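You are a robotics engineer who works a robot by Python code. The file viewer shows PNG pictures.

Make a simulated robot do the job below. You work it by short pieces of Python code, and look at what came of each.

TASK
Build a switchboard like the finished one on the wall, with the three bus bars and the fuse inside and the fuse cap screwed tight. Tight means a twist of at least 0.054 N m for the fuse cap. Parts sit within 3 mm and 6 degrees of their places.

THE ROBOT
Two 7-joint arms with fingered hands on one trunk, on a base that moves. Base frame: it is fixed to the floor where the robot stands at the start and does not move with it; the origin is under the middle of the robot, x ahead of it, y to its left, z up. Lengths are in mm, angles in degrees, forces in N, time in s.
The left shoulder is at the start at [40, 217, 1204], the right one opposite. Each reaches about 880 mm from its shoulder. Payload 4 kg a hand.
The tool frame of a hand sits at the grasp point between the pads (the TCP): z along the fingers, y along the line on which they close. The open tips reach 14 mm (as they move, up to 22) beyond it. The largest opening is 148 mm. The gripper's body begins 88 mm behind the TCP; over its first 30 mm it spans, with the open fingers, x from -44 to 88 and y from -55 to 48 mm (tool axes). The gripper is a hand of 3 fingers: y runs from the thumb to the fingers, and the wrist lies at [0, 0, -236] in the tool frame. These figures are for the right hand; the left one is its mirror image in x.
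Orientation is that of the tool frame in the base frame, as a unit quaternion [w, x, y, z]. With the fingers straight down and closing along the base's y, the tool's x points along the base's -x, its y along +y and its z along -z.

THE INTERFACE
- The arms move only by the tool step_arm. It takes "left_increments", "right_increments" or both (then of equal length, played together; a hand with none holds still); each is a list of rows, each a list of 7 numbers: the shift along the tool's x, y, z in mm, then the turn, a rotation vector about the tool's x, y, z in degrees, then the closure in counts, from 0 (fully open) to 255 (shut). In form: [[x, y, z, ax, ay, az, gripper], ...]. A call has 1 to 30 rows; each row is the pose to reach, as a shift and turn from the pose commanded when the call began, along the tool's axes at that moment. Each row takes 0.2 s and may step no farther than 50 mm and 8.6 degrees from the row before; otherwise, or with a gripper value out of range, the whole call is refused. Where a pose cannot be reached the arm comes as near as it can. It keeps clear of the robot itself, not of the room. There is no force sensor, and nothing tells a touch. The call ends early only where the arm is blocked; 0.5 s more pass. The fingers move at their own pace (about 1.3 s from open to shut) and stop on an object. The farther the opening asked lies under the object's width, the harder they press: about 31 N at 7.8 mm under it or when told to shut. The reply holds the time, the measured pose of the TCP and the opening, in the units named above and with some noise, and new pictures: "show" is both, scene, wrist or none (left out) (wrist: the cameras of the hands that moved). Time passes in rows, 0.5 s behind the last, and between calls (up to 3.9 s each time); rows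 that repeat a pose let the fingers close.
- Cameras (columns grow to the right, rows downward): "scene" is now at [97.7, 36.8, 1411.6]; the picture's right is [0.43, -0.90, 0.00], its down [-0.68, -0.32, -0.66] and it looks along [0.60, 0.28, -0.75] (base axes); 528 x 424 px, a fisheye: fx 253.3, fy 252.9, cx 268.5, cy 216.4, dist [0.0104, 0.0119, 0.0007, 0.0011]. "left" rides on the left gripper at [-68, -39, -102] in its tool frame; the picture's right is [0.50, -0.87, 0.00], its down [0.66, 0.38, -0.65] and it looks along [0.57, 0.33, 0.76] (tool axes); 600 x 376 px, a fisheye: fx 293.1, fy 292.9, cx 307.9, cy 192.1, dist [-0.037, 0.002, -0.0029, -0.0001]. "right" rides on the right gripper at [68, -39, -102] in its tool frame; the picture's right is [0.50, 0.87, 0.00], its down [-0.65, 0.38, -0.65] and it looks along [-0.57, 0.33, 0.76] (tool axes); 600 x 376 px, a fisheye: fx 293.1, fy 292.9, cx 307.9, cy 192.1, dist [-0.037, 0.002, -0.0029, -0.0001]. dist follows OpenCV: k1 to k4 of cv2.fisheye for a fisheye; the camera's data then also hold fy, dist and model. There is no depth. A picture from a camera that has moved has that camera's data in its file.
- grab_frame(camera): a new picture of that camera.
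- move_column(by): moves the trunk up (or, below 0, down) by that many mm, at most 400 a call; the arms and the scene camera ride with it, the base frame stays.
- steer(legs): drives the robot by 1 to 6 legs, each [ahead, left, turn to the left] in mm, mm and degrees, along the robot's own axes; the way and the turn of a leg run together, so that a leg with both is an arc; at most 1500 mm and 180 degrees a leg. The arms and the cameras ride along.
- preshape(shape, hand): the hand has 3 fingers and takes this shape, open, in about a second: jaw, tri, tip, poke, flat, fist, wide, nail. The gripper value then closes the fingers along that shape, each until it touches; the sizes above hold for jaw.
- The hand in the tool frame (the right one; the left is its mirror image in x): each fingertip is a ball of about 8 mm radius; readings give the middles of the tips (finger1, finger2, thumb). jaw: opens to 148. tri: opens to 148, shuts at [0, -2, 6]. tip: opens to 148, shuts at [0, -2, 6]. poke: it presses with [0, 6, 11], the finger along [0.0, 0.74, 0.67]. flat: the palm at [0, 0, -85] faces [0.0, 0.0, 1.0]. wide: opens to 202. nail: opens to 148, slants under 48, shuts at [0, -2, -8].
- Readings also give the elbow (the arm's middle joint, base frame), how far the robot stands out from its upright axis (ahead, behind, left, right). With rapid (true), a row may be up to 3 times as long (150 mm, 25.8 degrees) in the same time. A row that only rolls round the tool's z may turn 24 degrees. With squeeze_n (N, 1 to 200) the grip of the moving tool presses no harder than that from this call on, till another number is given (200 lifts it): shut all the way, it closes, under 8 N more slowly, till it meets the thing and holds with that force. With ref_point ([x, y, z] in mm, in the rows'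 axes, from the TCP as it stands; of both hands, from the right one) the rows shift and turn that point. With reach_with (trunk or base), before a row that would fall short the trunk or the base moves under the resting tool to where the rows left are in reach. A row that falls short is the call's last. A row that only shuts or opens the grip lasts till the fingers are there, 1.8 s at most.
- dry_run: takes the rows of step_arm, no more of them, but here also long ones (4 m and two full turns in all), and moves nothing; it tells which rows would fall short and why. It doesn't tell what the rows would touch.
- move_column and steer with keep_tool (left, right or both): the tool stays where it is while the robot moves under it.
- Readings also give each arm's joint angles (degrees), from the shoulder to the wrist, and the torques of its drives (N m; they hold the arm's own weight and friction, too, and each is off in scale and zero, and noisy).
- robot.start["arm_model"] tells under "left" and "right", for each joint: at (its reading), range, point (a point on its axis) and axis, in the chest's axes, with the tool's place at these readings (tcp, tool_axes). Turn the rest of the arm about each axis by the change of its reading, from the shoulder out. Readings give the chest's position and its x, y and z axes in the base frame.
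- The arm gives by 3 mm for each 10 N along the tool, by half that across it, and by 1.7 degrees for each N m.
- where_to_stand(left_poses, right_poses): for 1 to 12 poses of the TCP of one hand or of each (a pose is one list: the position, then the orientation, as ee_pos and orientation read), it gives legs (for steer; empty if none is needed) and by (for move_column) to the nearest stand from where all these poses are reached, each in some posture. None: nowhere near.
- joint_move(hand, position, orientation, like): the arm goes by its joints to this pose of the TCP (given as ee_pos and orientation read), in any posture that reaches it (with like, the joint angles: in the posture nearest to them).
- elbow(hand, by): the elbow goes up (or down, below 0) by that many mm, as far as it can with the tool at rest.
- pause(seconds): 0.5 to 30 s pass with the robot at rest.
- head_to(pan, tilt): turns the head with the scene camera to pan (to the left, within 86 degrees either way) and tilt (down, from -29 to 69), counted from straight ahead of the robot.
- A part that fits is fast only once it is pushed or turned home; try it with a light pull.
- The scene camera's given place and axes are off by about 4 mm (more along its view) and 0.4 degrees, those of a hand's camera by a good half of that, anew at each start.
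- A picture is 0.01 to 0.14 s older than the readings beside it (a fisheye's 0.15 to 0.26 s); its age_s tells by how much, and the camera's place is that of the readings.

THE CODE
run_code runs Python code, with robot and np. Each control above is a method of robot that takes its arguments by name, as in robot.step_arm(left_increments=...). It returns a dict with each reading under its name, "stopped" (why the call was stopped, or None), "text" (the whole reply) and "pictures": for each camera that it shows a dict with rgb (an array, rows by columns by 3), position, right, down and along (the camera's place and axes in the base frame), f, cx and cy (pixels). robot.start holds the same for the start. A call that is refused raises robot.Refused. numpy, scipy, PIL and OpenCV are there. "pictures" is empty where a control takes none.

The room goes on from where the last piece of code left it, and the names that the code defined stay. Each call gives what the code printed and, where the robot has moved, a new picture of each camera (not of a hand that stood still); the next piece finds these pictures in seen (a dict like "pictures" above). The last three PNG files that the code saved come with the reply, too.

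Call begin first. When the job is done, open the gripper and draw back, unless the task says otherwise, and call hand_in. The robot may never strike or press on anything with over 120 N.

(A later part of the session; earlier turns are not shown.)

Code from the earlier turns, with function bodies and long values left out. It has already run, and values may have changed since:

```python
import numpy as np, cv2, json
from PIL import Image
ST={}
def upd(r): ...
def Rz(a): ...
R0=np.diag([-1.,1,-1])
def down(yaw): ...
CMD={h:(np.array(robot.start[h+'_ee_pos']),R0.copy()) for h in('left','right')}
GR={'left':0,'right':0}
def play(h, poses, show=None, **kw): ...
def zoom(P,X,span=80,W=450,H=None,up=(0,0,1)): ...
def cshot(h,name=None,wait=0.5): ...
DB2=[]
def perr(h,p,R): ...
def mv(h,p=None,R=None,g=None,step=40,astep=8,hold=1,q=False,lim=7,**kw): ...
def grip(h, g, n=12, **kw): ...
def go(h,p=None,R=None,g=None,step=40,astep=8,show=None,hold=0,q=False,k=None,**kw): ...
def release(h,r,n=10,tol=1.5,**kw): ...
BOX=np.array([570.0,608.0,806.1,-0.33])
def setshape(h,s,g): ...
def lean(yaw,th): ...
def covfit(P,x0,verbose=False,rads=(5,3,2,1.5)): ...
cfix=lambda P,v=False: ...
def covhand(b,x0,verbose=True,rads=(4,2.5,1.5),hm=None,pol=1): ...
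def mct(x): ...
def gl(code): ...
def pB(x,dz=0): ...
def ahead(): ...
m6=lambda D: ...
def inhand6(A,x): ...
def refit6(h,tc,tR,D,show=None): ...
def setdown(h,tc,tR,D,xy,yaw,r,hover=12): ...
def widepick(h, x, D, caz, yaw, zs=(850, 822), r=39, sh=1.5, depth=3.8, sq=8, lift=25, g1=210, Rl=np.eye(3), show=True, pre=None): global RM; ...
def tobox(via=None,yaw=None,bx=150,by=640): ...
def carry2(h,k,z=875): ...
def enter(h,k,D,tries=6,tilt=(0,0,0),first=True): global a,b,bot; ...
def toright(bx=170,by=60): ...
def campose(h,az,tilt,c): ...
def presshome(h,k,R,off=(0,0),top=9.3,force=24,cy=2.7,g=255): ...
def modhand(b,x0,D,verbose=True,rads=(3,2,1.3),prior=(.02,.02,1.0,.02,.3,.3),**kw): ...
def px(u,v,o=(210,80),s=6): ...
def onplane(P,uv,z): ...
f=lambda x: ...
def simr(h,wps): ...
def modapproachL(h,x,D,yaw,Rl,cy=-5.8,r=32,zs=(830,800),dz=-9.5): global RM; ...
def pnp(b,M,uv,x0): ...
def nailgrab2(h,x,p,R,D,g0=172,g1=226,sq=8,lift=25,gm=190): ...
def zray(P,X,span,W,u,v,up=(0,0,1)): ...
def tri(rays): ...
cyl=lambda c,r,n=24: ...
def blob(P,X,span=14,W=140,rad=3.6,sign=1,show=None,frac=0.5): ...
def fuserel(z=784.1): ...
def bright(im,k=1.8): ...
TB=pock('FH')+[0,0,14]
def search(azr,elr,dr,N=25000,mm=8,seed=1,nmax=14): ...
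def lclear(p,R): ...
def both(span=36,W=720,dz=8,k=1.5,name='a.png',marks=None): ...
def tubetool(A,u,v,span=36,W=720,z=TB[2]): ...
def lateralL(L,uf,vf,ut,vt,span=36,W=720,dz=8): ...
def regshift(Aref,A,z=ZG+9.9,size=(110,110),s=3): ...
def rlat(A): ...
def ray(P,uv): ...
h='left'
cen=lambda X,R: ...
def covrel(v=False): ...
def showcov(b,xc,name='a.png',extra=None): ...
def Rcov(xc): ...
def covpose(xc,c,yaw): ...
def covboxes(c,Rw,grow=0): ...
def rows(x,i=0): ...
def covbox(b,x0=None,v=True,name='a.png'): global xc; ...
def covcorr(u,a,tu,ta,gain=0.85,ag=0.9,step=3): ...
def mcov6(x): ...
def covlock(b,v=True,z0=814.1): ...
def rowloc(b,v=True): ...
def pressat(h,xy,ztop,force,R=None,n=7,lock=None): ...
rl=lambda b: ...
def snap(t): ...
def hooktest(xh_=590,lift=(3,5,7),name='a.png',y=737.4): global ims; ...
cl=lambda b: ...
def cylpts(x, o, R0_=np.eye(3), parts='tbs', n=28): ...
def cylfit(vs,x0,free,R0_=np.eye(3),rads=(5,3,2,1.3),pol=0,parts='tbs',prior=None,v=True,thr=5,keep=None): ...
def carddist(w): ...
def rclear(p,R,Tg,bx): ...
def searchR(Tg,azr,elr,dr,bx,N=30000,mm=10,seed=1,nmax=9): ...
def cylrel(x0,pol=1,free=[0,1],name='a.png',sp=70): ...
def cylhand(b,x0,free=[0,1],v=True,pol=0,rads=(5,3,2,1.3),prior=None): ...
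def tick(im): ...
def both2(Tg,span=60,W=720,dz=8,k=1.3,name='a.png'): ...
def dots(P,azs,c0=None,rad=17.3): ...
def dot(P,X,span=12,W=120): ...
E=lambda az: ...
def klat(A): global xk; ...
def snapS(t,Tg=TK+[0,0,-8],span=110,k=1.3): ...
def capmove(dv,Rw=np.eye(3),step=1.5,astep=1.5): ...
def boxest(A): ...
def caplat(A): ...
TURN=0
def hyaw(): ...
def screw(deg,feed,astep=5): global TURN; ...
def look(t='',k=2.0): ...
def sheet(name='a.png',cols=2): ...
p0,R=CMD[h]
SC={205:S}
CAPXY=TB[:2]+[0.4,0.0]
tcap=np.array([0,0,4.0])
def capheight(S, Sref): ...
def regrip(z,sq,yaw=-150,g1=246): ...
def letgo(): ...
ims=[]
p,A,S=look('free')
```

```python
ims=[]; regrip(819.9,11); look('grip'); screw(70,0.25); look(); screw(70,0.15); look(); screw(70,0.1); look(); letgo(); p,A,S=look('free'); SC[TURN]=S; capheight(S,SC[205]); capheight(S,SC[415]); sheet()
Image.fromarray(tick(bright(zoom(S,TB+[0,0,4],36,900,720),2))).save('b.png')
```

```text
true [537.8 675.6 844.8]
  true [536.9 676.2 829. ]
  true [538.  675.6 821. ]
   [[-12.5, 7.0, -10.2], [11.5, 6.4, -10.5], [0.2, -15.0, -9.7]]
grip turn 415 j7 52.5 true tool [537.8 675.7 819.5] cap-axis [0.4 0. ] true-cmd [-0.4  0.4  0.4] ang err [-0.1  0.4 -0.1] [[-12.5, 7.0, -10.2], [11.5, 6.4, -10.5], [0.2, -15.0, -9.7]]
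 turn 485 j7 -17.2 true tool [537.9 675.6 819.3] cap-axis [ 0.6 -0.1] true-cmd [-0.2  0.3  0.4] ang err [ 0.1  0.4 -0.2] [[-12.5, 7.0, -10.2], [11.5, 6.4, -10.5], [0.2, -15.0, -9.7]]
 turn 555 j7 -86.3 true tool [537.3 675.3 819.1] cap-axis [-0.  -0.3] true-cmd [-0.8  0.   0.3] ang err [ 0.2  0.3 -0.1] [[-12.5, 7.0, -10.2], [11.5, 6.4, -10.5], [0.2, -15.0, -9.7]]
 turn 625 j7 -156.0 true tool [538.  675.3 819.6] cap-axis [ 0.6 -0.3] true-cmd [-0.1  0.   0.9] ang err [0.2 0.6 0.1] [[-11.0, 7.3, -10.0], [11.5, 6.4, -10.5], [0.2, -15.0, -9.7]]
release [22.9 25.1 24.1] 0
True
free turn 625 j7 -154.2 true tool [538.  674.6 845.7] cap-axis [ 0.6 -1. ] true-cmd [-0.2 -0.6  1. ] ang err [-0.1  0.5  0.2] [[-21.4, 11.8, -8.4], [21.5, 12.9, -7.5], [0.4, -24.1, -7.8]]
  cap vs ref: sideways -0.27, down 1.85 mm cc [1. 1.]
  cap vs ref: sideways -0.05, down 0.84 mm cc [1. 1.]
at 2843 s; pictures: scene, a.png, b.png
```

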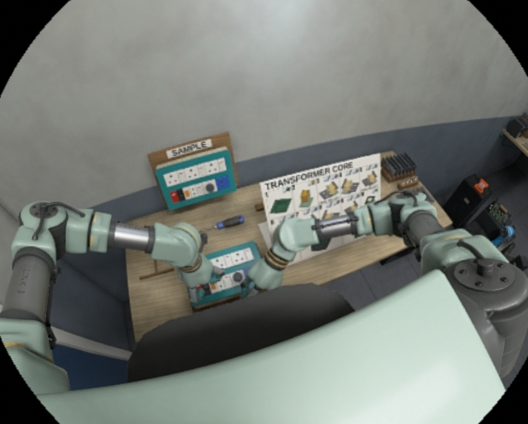

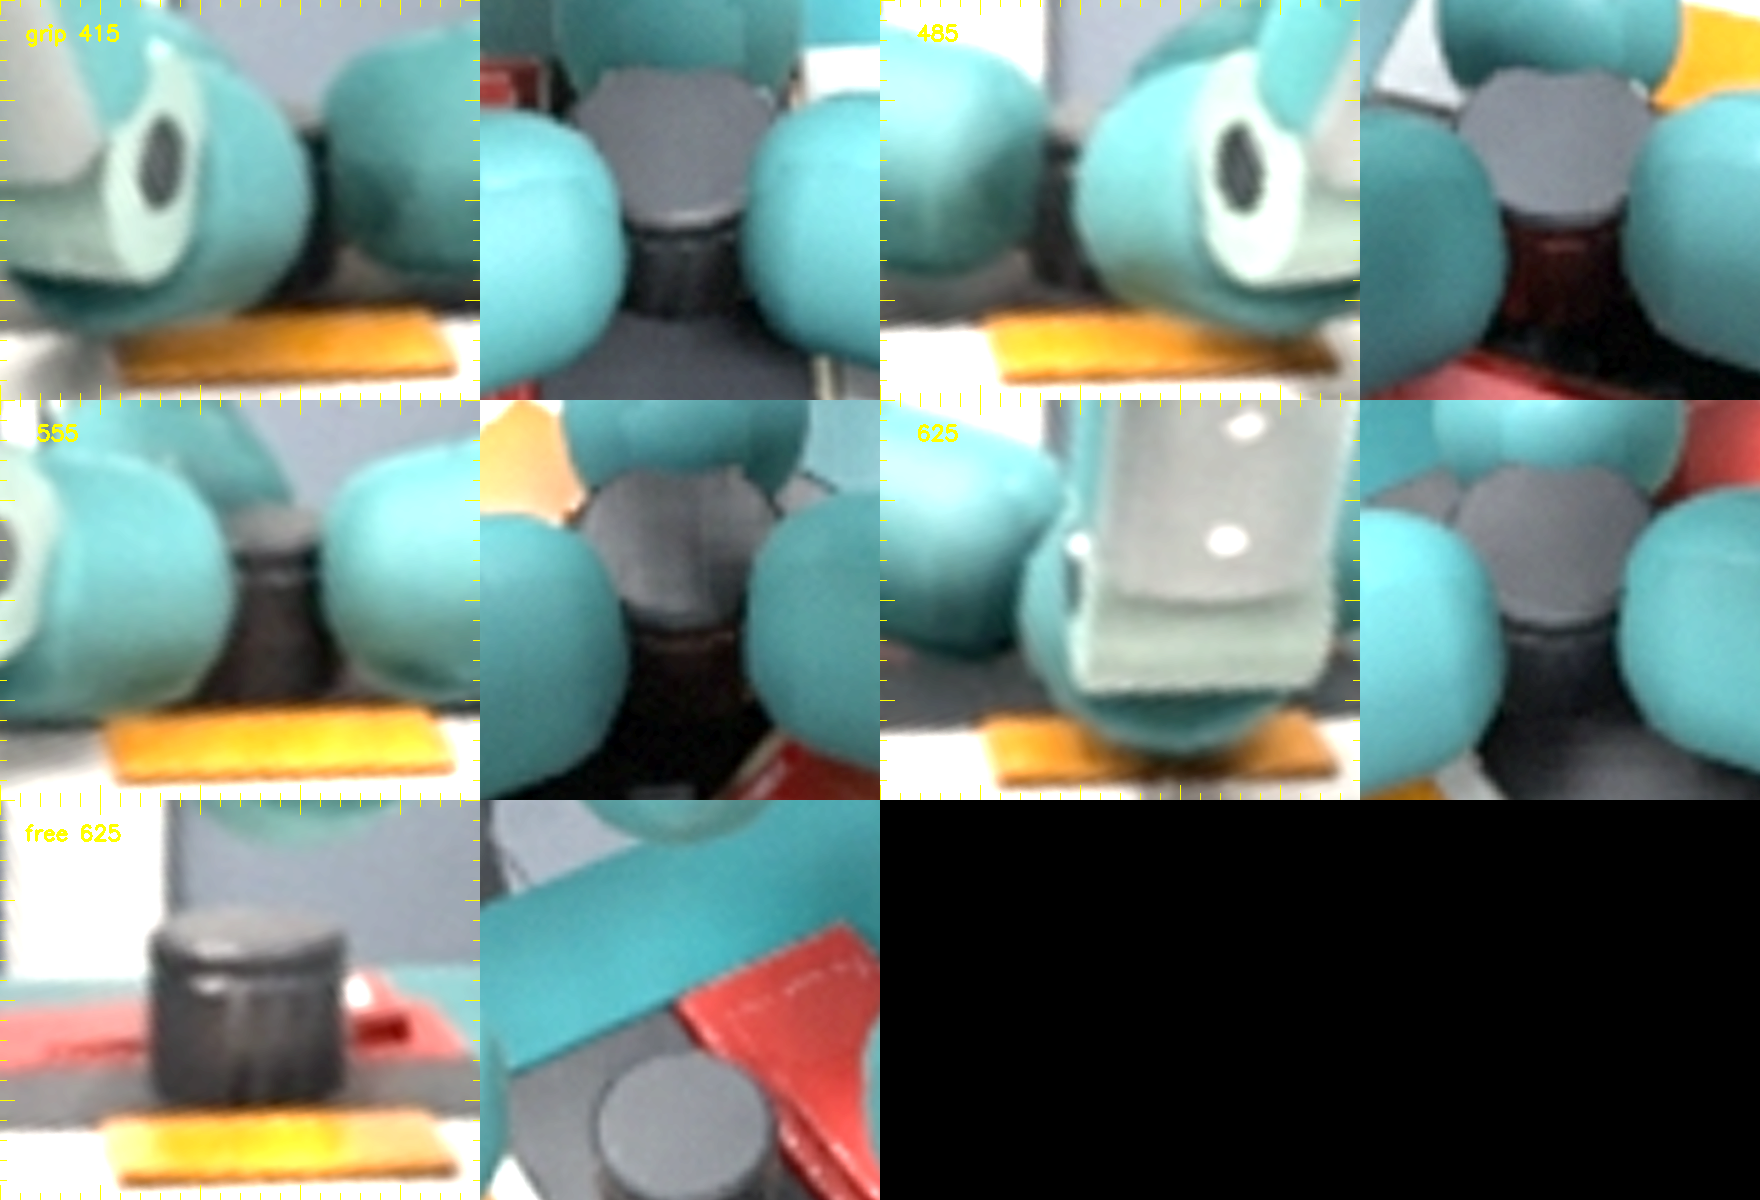

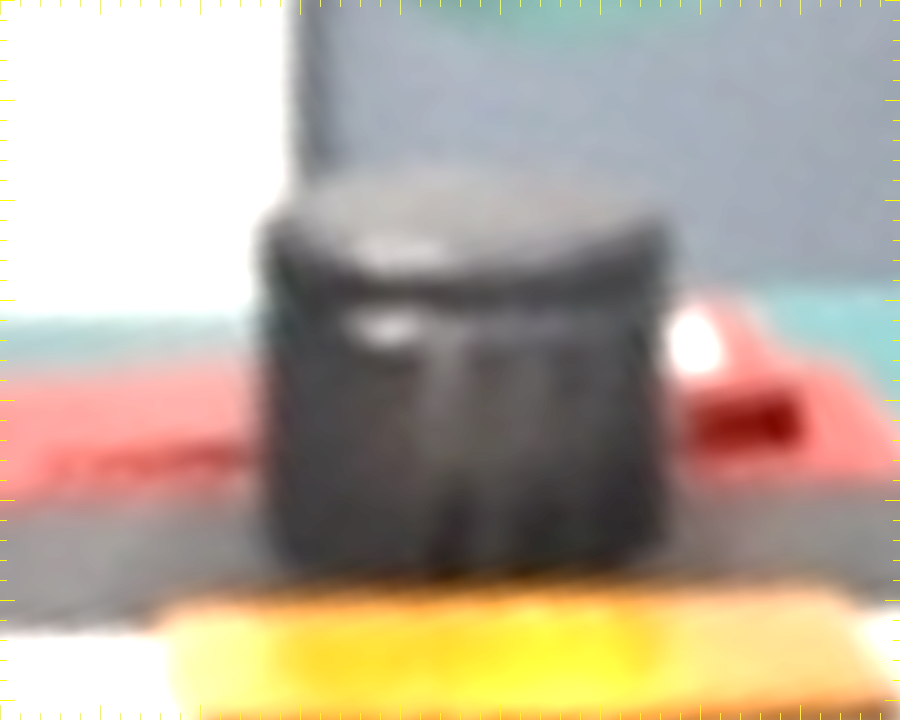

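```python
def ribs(A,k=3.0):
    p,R=A['tool']; return bright(zoom(A,p+R@np.array([-7.1,-4.1,-2.]),14,280,220),k)
ims=[]; regrip(819.3,11); look('grip'); RB=[ribs(cshot(h))]
for i in range(6): screw(4,0); RB.append(ribs(cshot(h)))
screw(76,0.1); look(); RB.append(ribs(DB2[-1]))
for i in range(6): screw(4,0); RB.append(ribs(cshot(h)))
letgo(); mv(h,None,down(-360),astep=10,q=True); p,A,S=look('free'); SC[TURN]=S; capheight(S,SC[205]); capheight(S,SC[625]); sheet()
Image.fromarray(np.hstack([np.vstack(RB[:7]),np.vstack(RB[7:])])).save('b.png')
```

```text
true [537.9 676.5 845.7]
  true [537.  675.7 827.3]
  true [537.9 675.3 820.8]
   [[-11.2, 7.0, -9.6], [11.8, 7.4, -10.5], [-0.3, -15.3, -9.7]]
grip turn 625 j7 53.1 true tool [538.2 675.4 818.8] cap-axis [ 0.8 -0.3] true-cmd [0.2 0.2 0.5] ang err [-0.   0.2 -0. ] [[-11.2, 7.0, -9.6], [11.8, 7.4, -10.5], [-0.3, -15.3, -9.7]]
 turn 725 j7 -46.1 true tool [538.5 674.5 818.1] cap-axis [ 1.1 -1.1] true-cmd [ 0.5 -0.7 -0.2] ang err [0.1 0.5 0.1] [[-12.2, 7.1, -9.8], [12.1, 6.0, -9.6], [0.1, -13.6, -9.5]]
release [24.8 24.1 24.6] 0
True
free turn 749 j7 -154.0 true tool [537.8 674.6 844.7] cap-axis [ 0.5 -1. ] true-cmd [-0.2 -0.7  0.4] ang err [ 0.2  0.6 -0. ] [[-21.6, 12.2, -8.1], [20.8, 12.2, -7.8], [-0.5, -24.6, -7.8]]
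  cap vs ref: sideways -0.24, down 2.29 mm cc [1. 1.]
  cap vs ref: sideways 0.08, down 0.41 mm cc [1. 1.]
at 2882 s; pictures: scene, a.png, b.png
```

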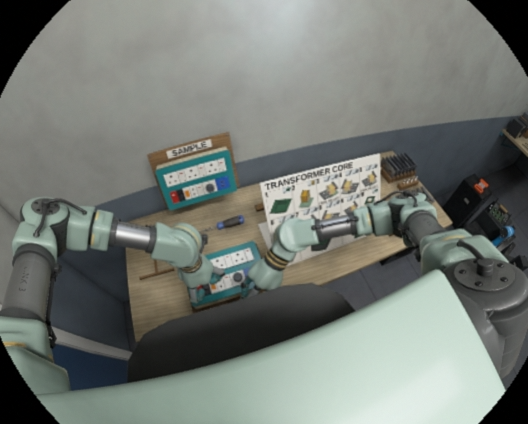

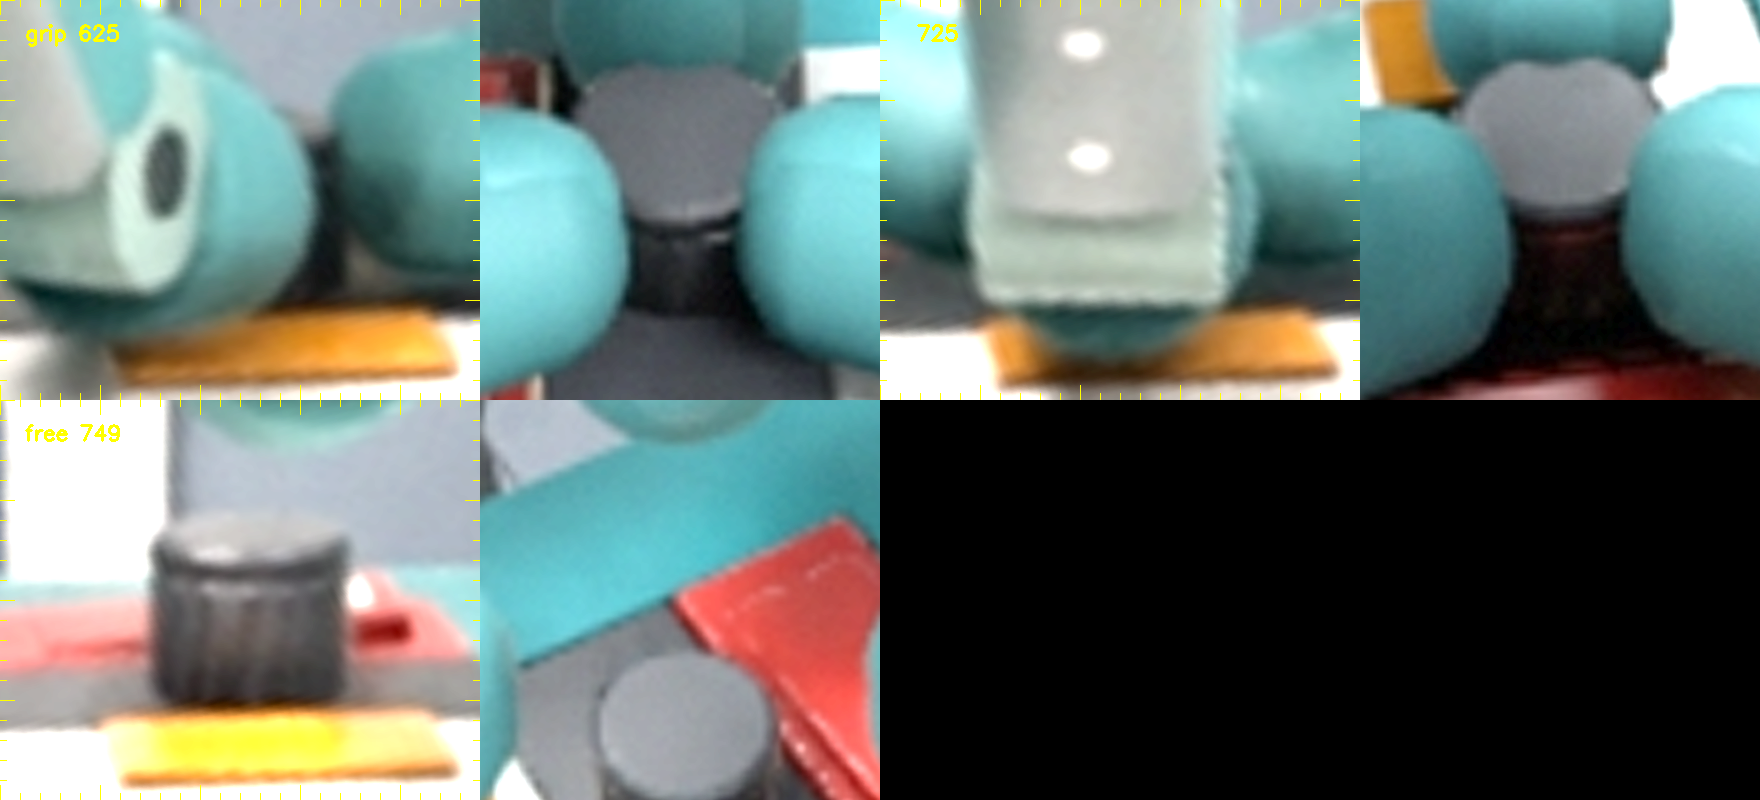

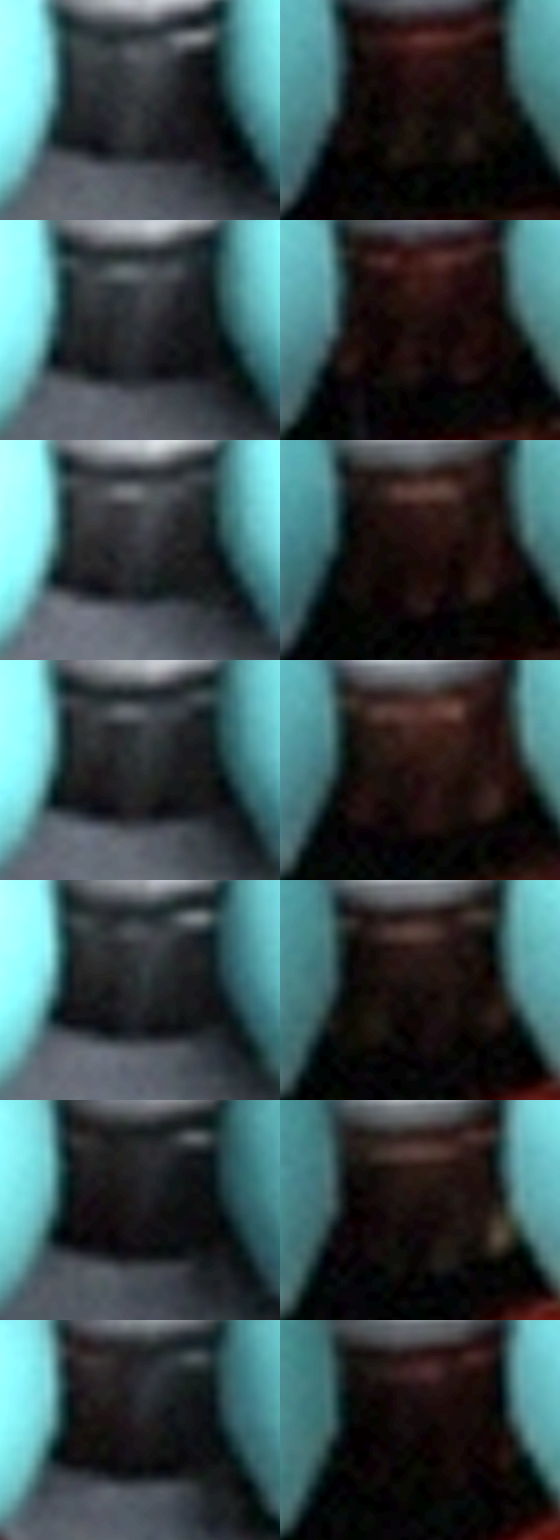

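```python
def steady(n=4):
    Ps=[cshot('right',wait=0.5 if i==0 else 0) for i in range(n)]; S=dict(Ps[0]); S['rgb']=np.mean([P['rgb'].astype(float) for P in Ps],0).round().astype(np.uint8); return S
S749=steady(); capheight(S749,SC[749])
ims=[]; regrip(819.0,11); look('grip'); screw(90,0.0,astep=4); look(); letgo(); mv(h,None,down(-360),astep=10,q=True); p,A,S=look('free'); S=steady(); SC[TURN]=S; capheight(S,SC[205]); capheight(S,S749)
Image.fromarray(np.hstack([bright(zoom(P,TB+[0,0,2],28,700,600),2.4) for P in (S749,S)])).save('b.png'); sheet()
```

```text
cap vs ref: sideways 0.01, down 0.00 mm cc [1. 1.]
  true [537.9 675.7 845.3]
  true [537.9 675.7 827.6]
  true [537.3 675.8 819.2]
   [[-11.1, 7.2, -9.9], [11.6, 7.4, -9.6], [0.2, -14.4, -9.3]]
grip turn 749 j7 53.6 true tool [537.4 675.8 819.4] cap-axis [0.  0.2] true-cmd [-0.1  0.3  0.1] ang err [0.  0.5 0. ] [[-11.1, 7.2, -9.9], [11.6, 7.4, -9.6], [0.2, -14.4, -9.3]]
 turn 839 j7 -36.0 true tool [537.3 674.1 820.6] cap-axis [-0.1 -1.5] true-cmd [-0.2 -1.4  1.2] ang err [ 0.   0.5 -0.1] [[-11.6, 6.4, -10.2], [10.5, 6.9, -10.5], [-0.1, -15.4, -9.4]]
release [23.4 23.5 24.3] 0
True
free turn 839 j7 -153.7 true tool [538.5 673.8 846.7] cap-axis [ 1.1 -1.8] true-cmd [ 1.  -1.7  1.4] ang err [ 0.4  0.4 -0. ] [[-20.2, 11.9, -9.1], [20.0, 12.3, -9.6], [0.4, -24.3, -8.1]]
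  cap vs ref: sideways -0.33, down 2.29 mm cc [1. 1.]
  cap vs ref: sideways -0.07, down 0.01 mm cc [1. 1.]
at 2910 s; pictures: scene, b.png, a.png
```

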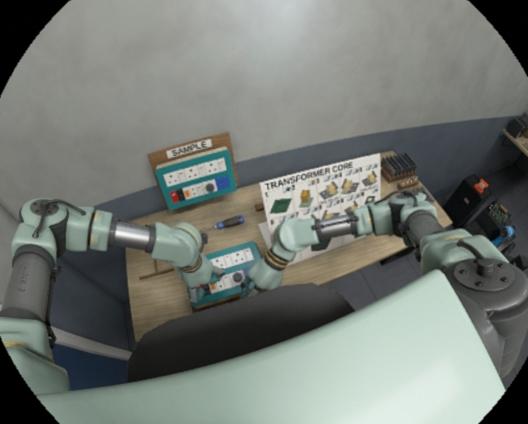

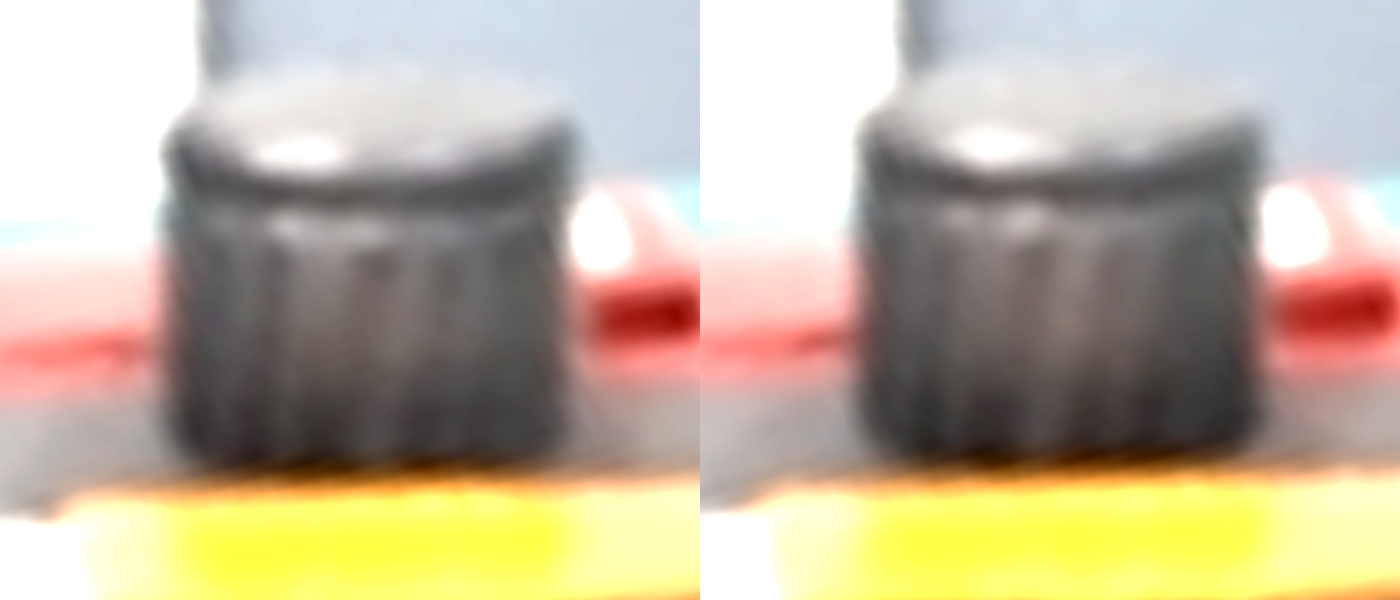

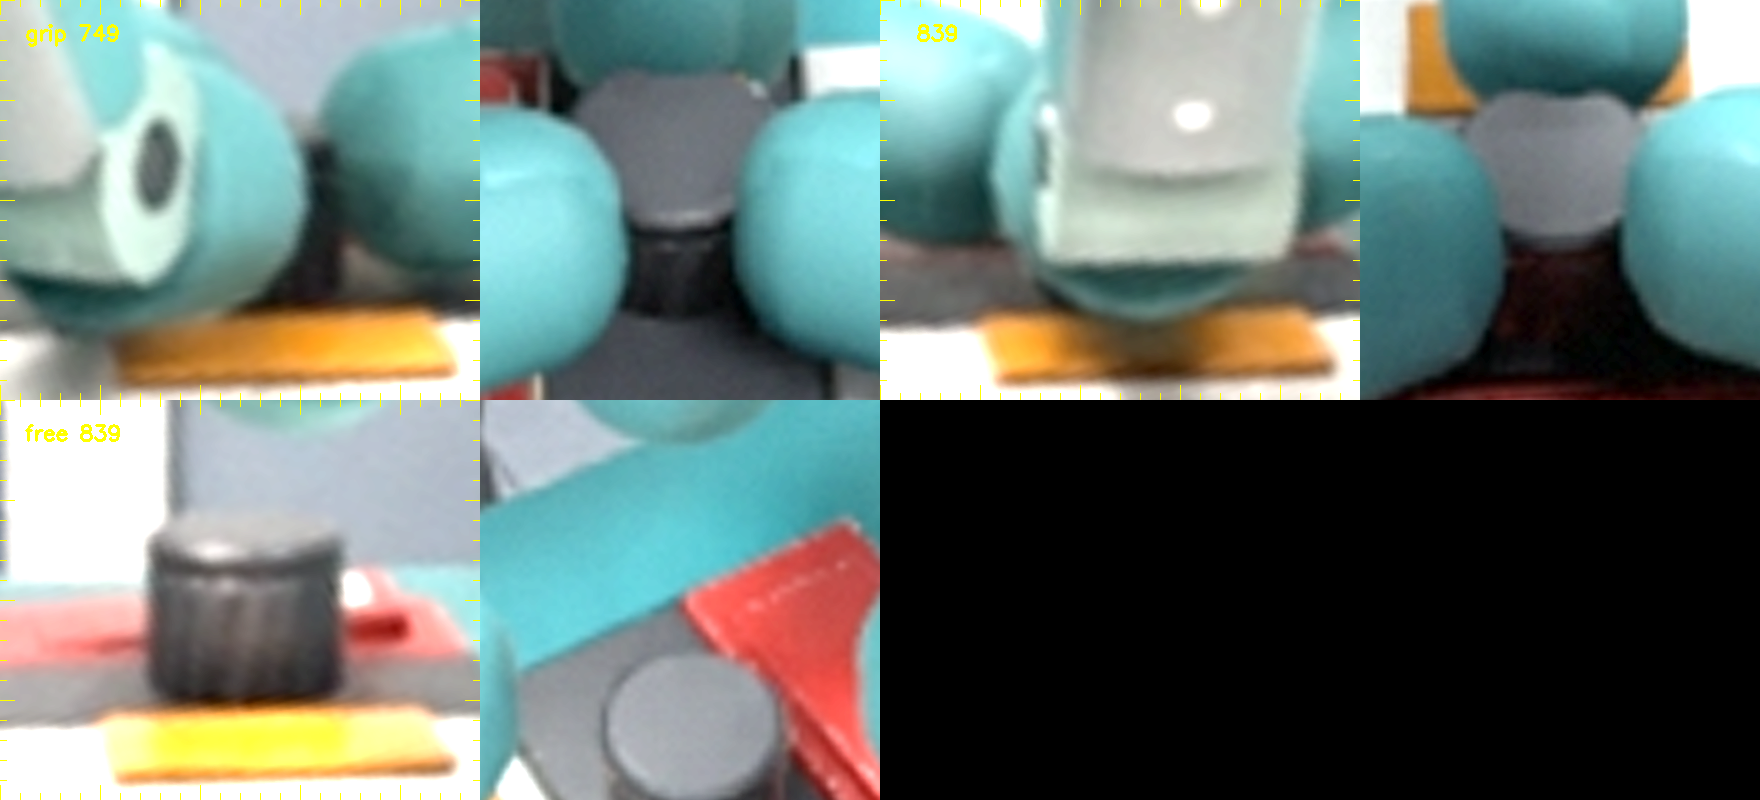

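```python
import inspect
ims=[]; regrip(818.8,18,g1=255); look('grip'); sheet()
```

```text
true [538.2 675.4 845.7]
  true [537.6 676.1 826.9]
  true [537.  676.6 819.8]
   [[-10.9, 6.7, -10.6], [12.0, 7.1, -9.7], [-0.3, -14.7, -10.2]]
grip turn 839 j7 53.8 true tool [537.4 675.3 818.4] cap-axis [ 0.1 -0.4] true-cmd [-0.6  0.5  0.1] ang err [ 0.2  0.3 -0. ] [[-10.9, 6.7, -10.6], [12.0, 7.1, -9.7], [-0.3, -14.7, -10.2]]
at 2925 s; pictures: scene, left, a.png
```

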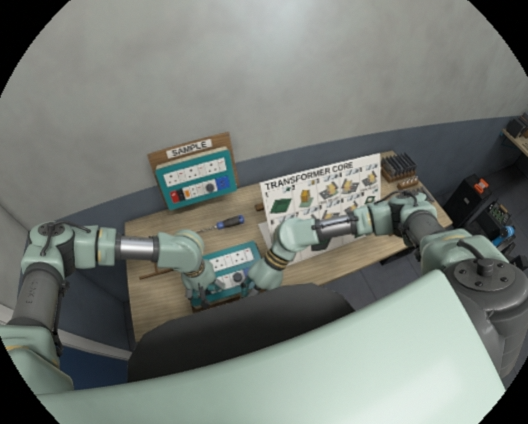

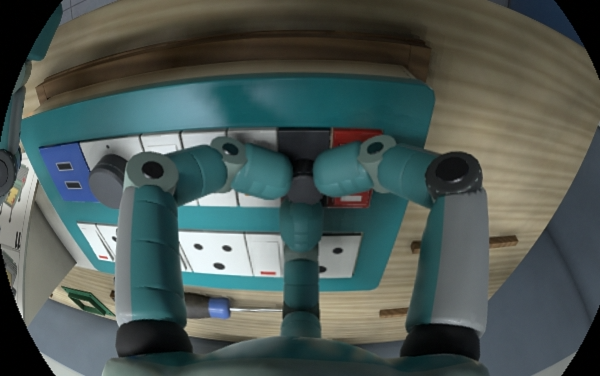

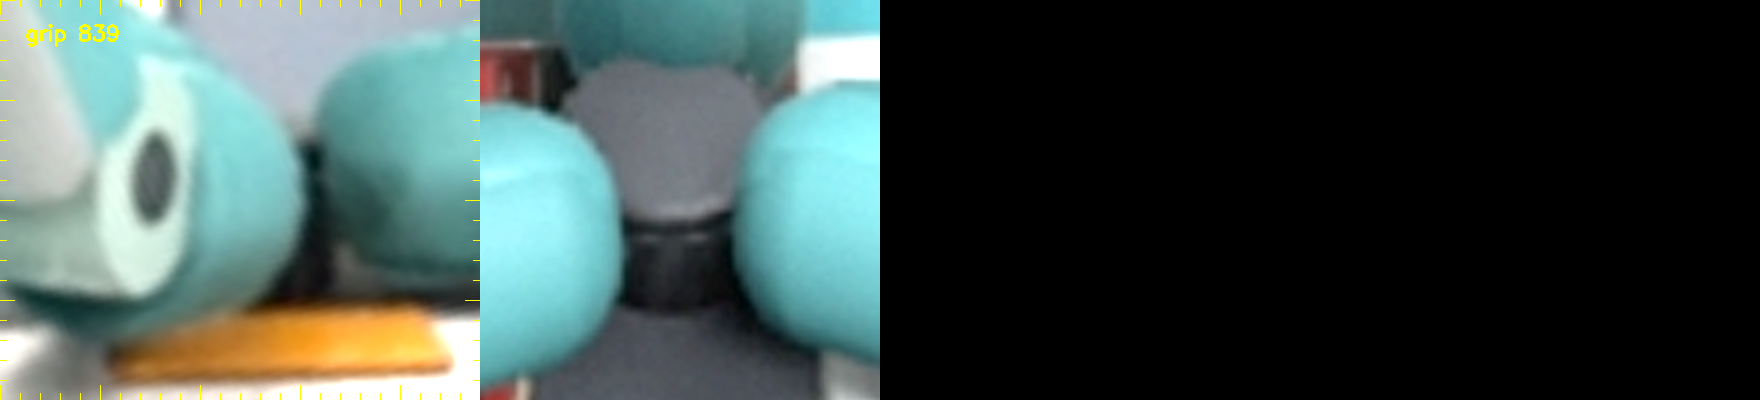

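```python
print([k for k in ST.keys() if 'torq' in k])
tk=[k for k in ST.keys() if 'torq' in k and 'left' in k][0]
for i in range(3):
    screw(15,0,astep=2.5); p,A,S=look('s%d'%i); print(ST[tk])
sheet()
```

```text
['left_joint torques', 'right_joint torques']
s0 turn 854 j7 38.4 true tool [538.1 675.2 818.7] cap-axis [ 0.7 -0.5] true-cmd [0.1 0.4 0.4] ang err [-0.1  0.5  0.1] [[-10.6, 7.2, -11.2], [12.7, 5.8, -10.1], [-0.3, -14.7, -10.2]]
[14.83, -0.06, 6.12, 1.88, -0.26, 0.08, -0.02]
s1 turn 869 j7 23.8 true tool [538.  674.4 818.7] cap-axis [ 0.7 -1.3] true-cmd [-0.  -0.4  0.4] ang err [0.  0.4 0.2] [[-10.8, 8.0, -11.2], [10.8, 7.3, -10.3], [-0.3, -14.7, -10.2]]
[14.84, 0.05, 5.62, 1.95, -0.1, -0.12, -0.06]
s2 turn 884 j7 9.3 true tool [538.4 673.  818.5] cap-axis [ 1.  -2.7] true-cmd [ 0.3 -1.8  0.2] ang err [-0.1  0.2  0.4] [[-9.8, 7.9, -9.6], [9.4, 8.3, -11.6], [0.5, -17.1, -8.9]]
[15.43, 1.76, 4.7, 0.9, -0.39, -0.54, -0.11]
at 2931 s; pictures: scene, left, a.png
```

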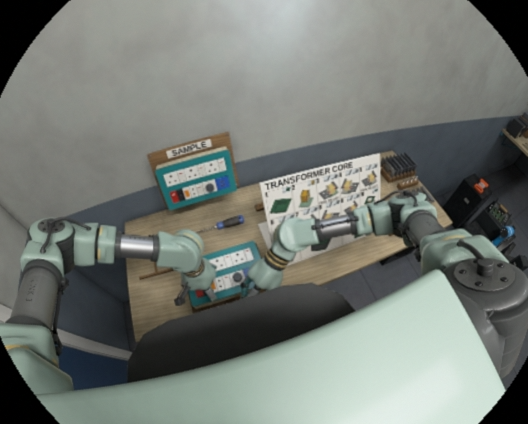

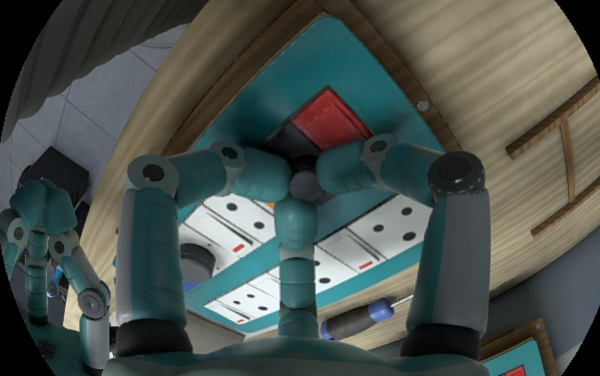

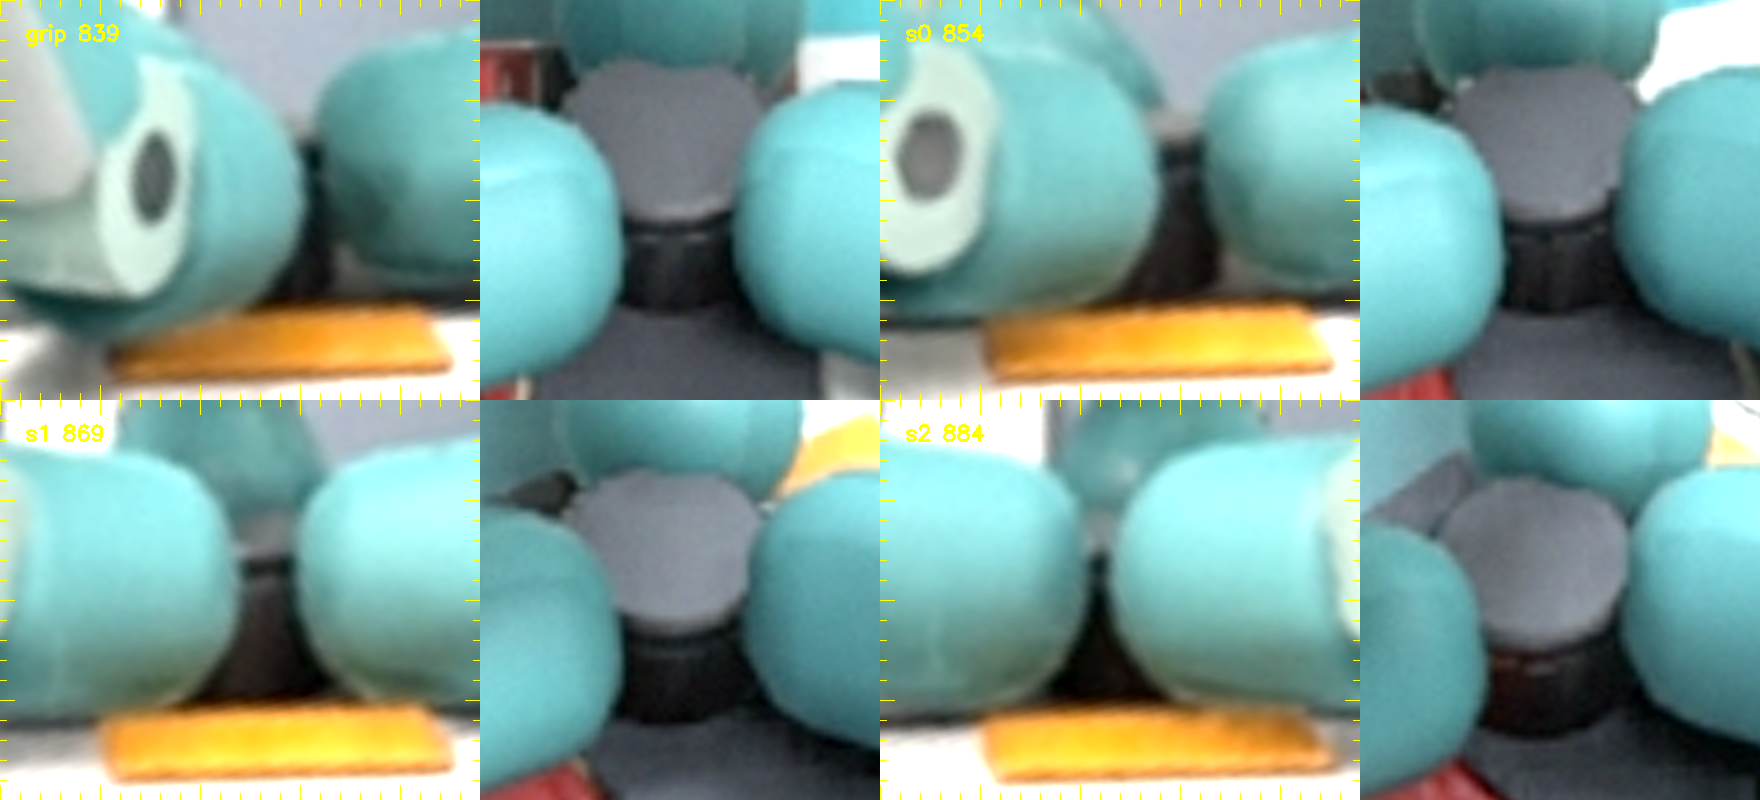

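```python
def tq(n=10):
    T=[]
    for i in range(n):
        cshot(h,wait=0); T.append(ST[tk])
    T=np.array(T); print('torque',T.mean(0).round(3),'sd',T.std(0).round(3)); return T
try:
    T1=tq()
except Exception as e: print(e)
print(release(h,24,tol=2))
T0=tq()
```

```text
torque [15.4  1.8  4.7  0.9 -0.4 -0.5 -0.1] sd [0. 0. 0. 0. 0. 0. 0.]
release [23.3 22.9 23.8] 0
True
torque [14.8  0.1  5.7  2.1 -0.1  0.1  0.1] sd [0. 0. 0. 0. 0. 0. 0.]
at 2933 s; pictures: scene, left
```

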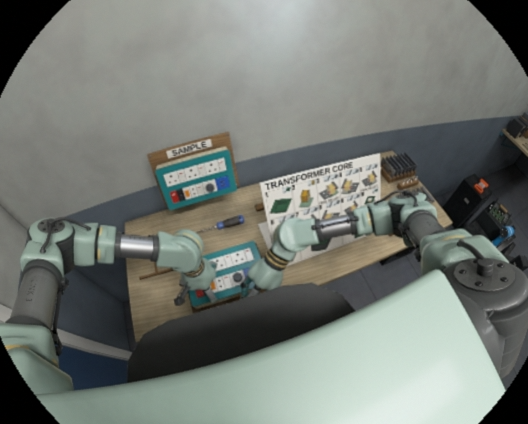

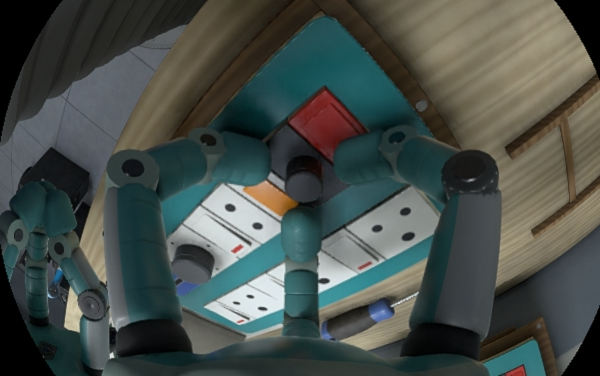

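```python
def tq(n=8):
    T=[]
    for i in range(n):
        upd(robot.pause(seconds=0.5)); T.append(ST[tk])
    T=np.array(T); print('j7 torque %.3f sd %.3f'%(T[:,6].mean(),T[:,6].std()),T[:,6].tolist()); return T
T0=tq()
p0,R=CMD[h]; mv(h,p0+[0,0,8],step=2,q=True); mv(h,p0+[0,0,26],step=8,q=True)
mv(h,None,down(-360),astep=10,q=True); S=steady(); SC[TURN]=S; capheight(S,SC[839])
Image.fromarray(np.hstack([tick(bright(zoom(P,TB+[0,0,4],40,720,600),2.5)) for P in (SC[839],S)])).save('a.png')
```

```text
j7 torque 0.078 sd 0.019 [0.08, 0.11, 0.05, 0.07, 0.06, 0.08, 0.07, 0.1]
  cap vs ref: sideways 0.10, down -0.02 mm cc [1. 1.]
at 2944 s; pictures: scene, left, a.png
```

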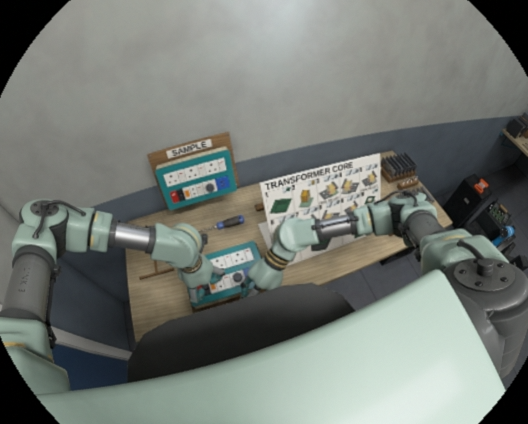

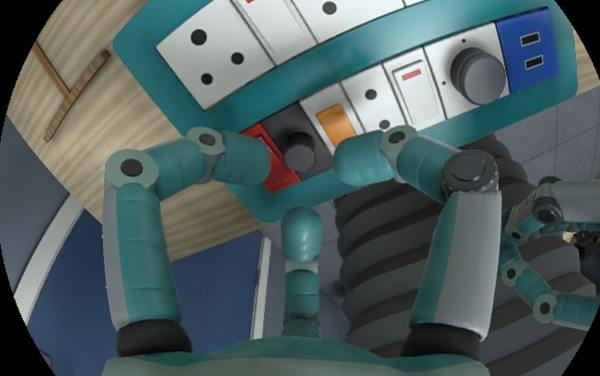

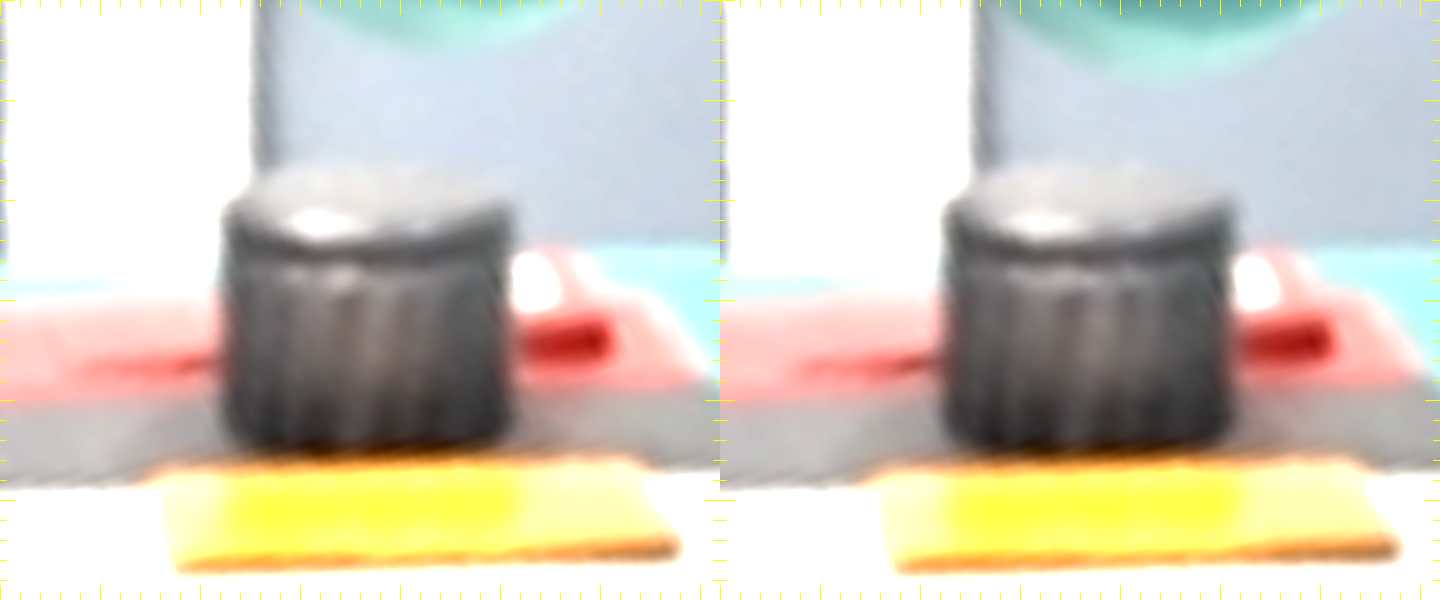

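```python
mv(h,[CAPXY[0],CAPXY[1],846],step=8,q=True)
y0=-360; n=18
play(h,[(CMD[h][0],down(y0+(-150-y0)*i/n),GR[h]) for i in range(1,n+1)]); mv(h,q=True)
T_=TURN
for i in range(3):
    screw(15,0,astep=2.5); tq(4)
TURN=T_
print(ST[h+'_joint angles'])
```

```text
j7 torque 0.070 sd 0.041 [0.11, 0.04, 0.11, 0.02]
j7 torque 0.095 sd 0.033 [0.15, 0.07, 0.07, 0.09]
j7 torque 0.105 sd 0.035 [0.1, 0.05, 0.13, 0.14]
[75.8, 17.8, -121.2, 103.0, 85.6, -70.9, 10.8]
at 2959 s; pictures: scene, left
```

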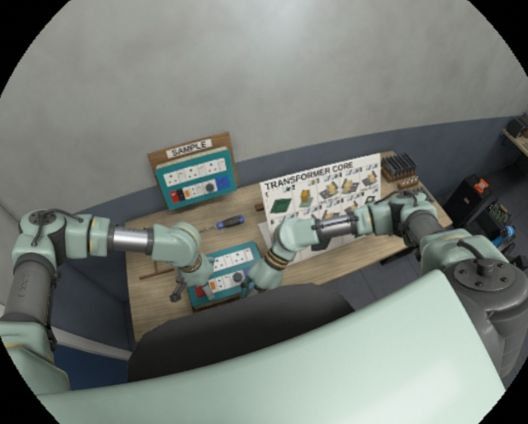

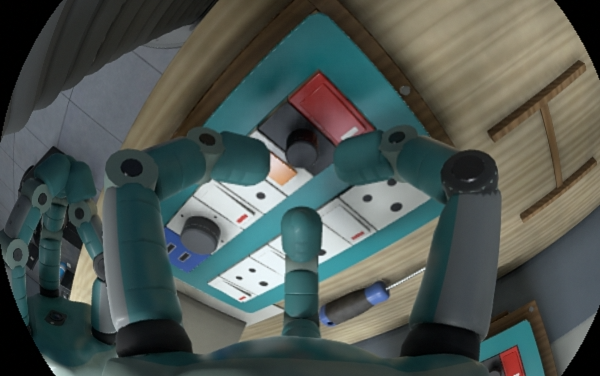

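```python
print(CMD['right'][0], ST['right_joint angles'])
p0,R=CMD[h]; mv(h,[p0[0],p0[1],900],step=15,q=True)
mv('right',[426,488,904],step=15)
mv('right',[440,470,1000],step=20)
```

```text
[437.1 581.  852.5] [46.3, 38.4, -91.5, 102.5, 109.5, -52.4, -133.8]
right to [426. 488. 904.] err [ 2.2 -2.4  0.7] [-0.  -0.3  0.1] w 0.2 j [49, 54, -90, 112, 119, -57, -140] t 2962.9
right to [ 440.  470. 1000.] err [0.1 1.  0.3] [ 0.  -0.3 -0.1] w 0.2 j [59, 61, -86, 121, 128, -65, -131] t 2964.7
at 2965 s; pictures: scene, right, left
```

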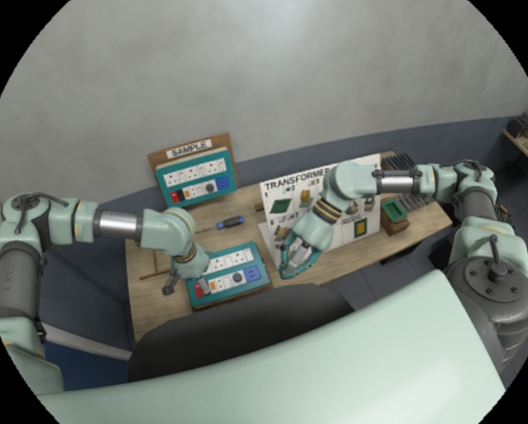

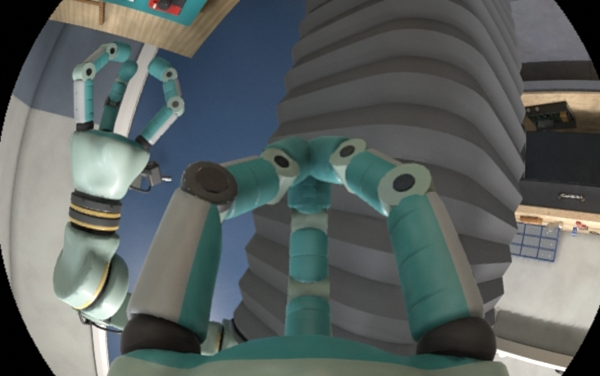

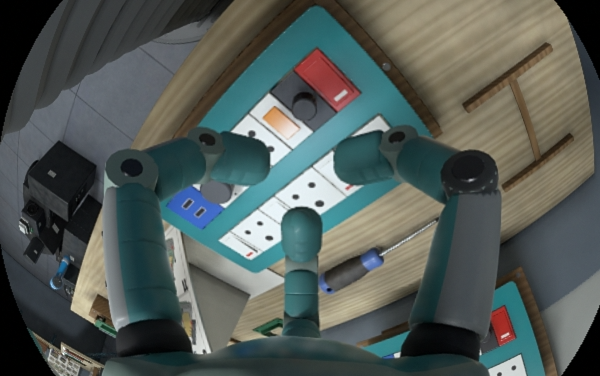

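```python
mv(h,[BOX[0],BOX[1],900],down(-180),step=15,q=True)
setshape(h,'jaw',255)
mv(h,[BOX[0],BOX[1],850],down(-180),step=12)
A=cshot(h); print('rows',rowloc(A,False).round(2),'cover',covlock(A,False,z0=813.8).round(2),'BOX',BOX, A['tips'].tolist())
```

```text
left to [570. 608. 850.] err [0.9 0.1 0.1] [ 0.1  0.2 -0.3] w 0.3 j [76, 8, -119, 90, 93, -71, 21] t 2975.5
rows [570.2 608.1 805.9  -1. ] cover [570.6 608.2 813.2  -0.4] BOX [570.  608.  806.1  -0.3] [[-6.0, 2.9, 7.6], [5.7, 2.6, 7.3], [0.3, -6.9, 6.7]]
at 2976 s; pictures: scene, left
```

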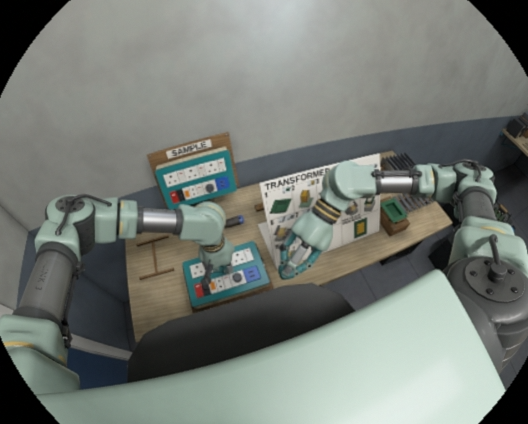

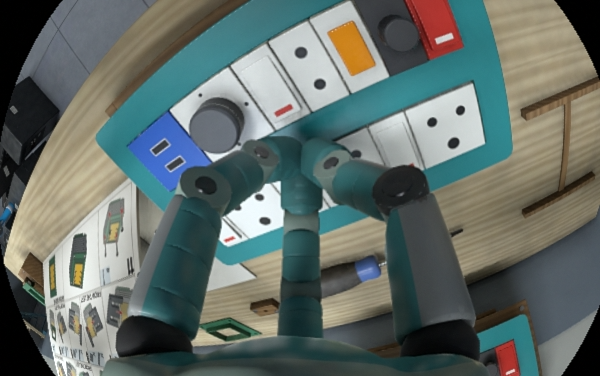

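```python
pressat(h,BOX[:2],813.8,34,down(-180),lock=cl)
mv(h,[BOX[0],BOX[1],900],down(-180),step=12)
A=cshot(h); print('rows',rowloc(A,False).round(2),'cover',covlock(A,False,z0=813.8).round(2))
```

```text
lock [ 0.   0.5 -0.7]
  press z 825.8 true [570.7 608.4 830. ] F 14 lock [ 0.6 -0.6 -0.6]
  press z 821.8 true [570.8 607.9 829.8] F 27 lock [ 0.9  0.4 -0.1]
  press z 819.3 true [570.8 607.9 829.7] F 35 lock [ 0.9  0.4 -0.1]
left to [570. 608. 900.] err [1.7 0.7 0.3] [-0.   0.2 -0.3] w 0.3 j [82, 9, -117, 97, 98, -74, 24] t 2985.7
rows [570.2 607.9 805.8  -0.8] cover [570.3 607.9 813.5  -0.2]
at 2986 s; pictures: scene, left
```

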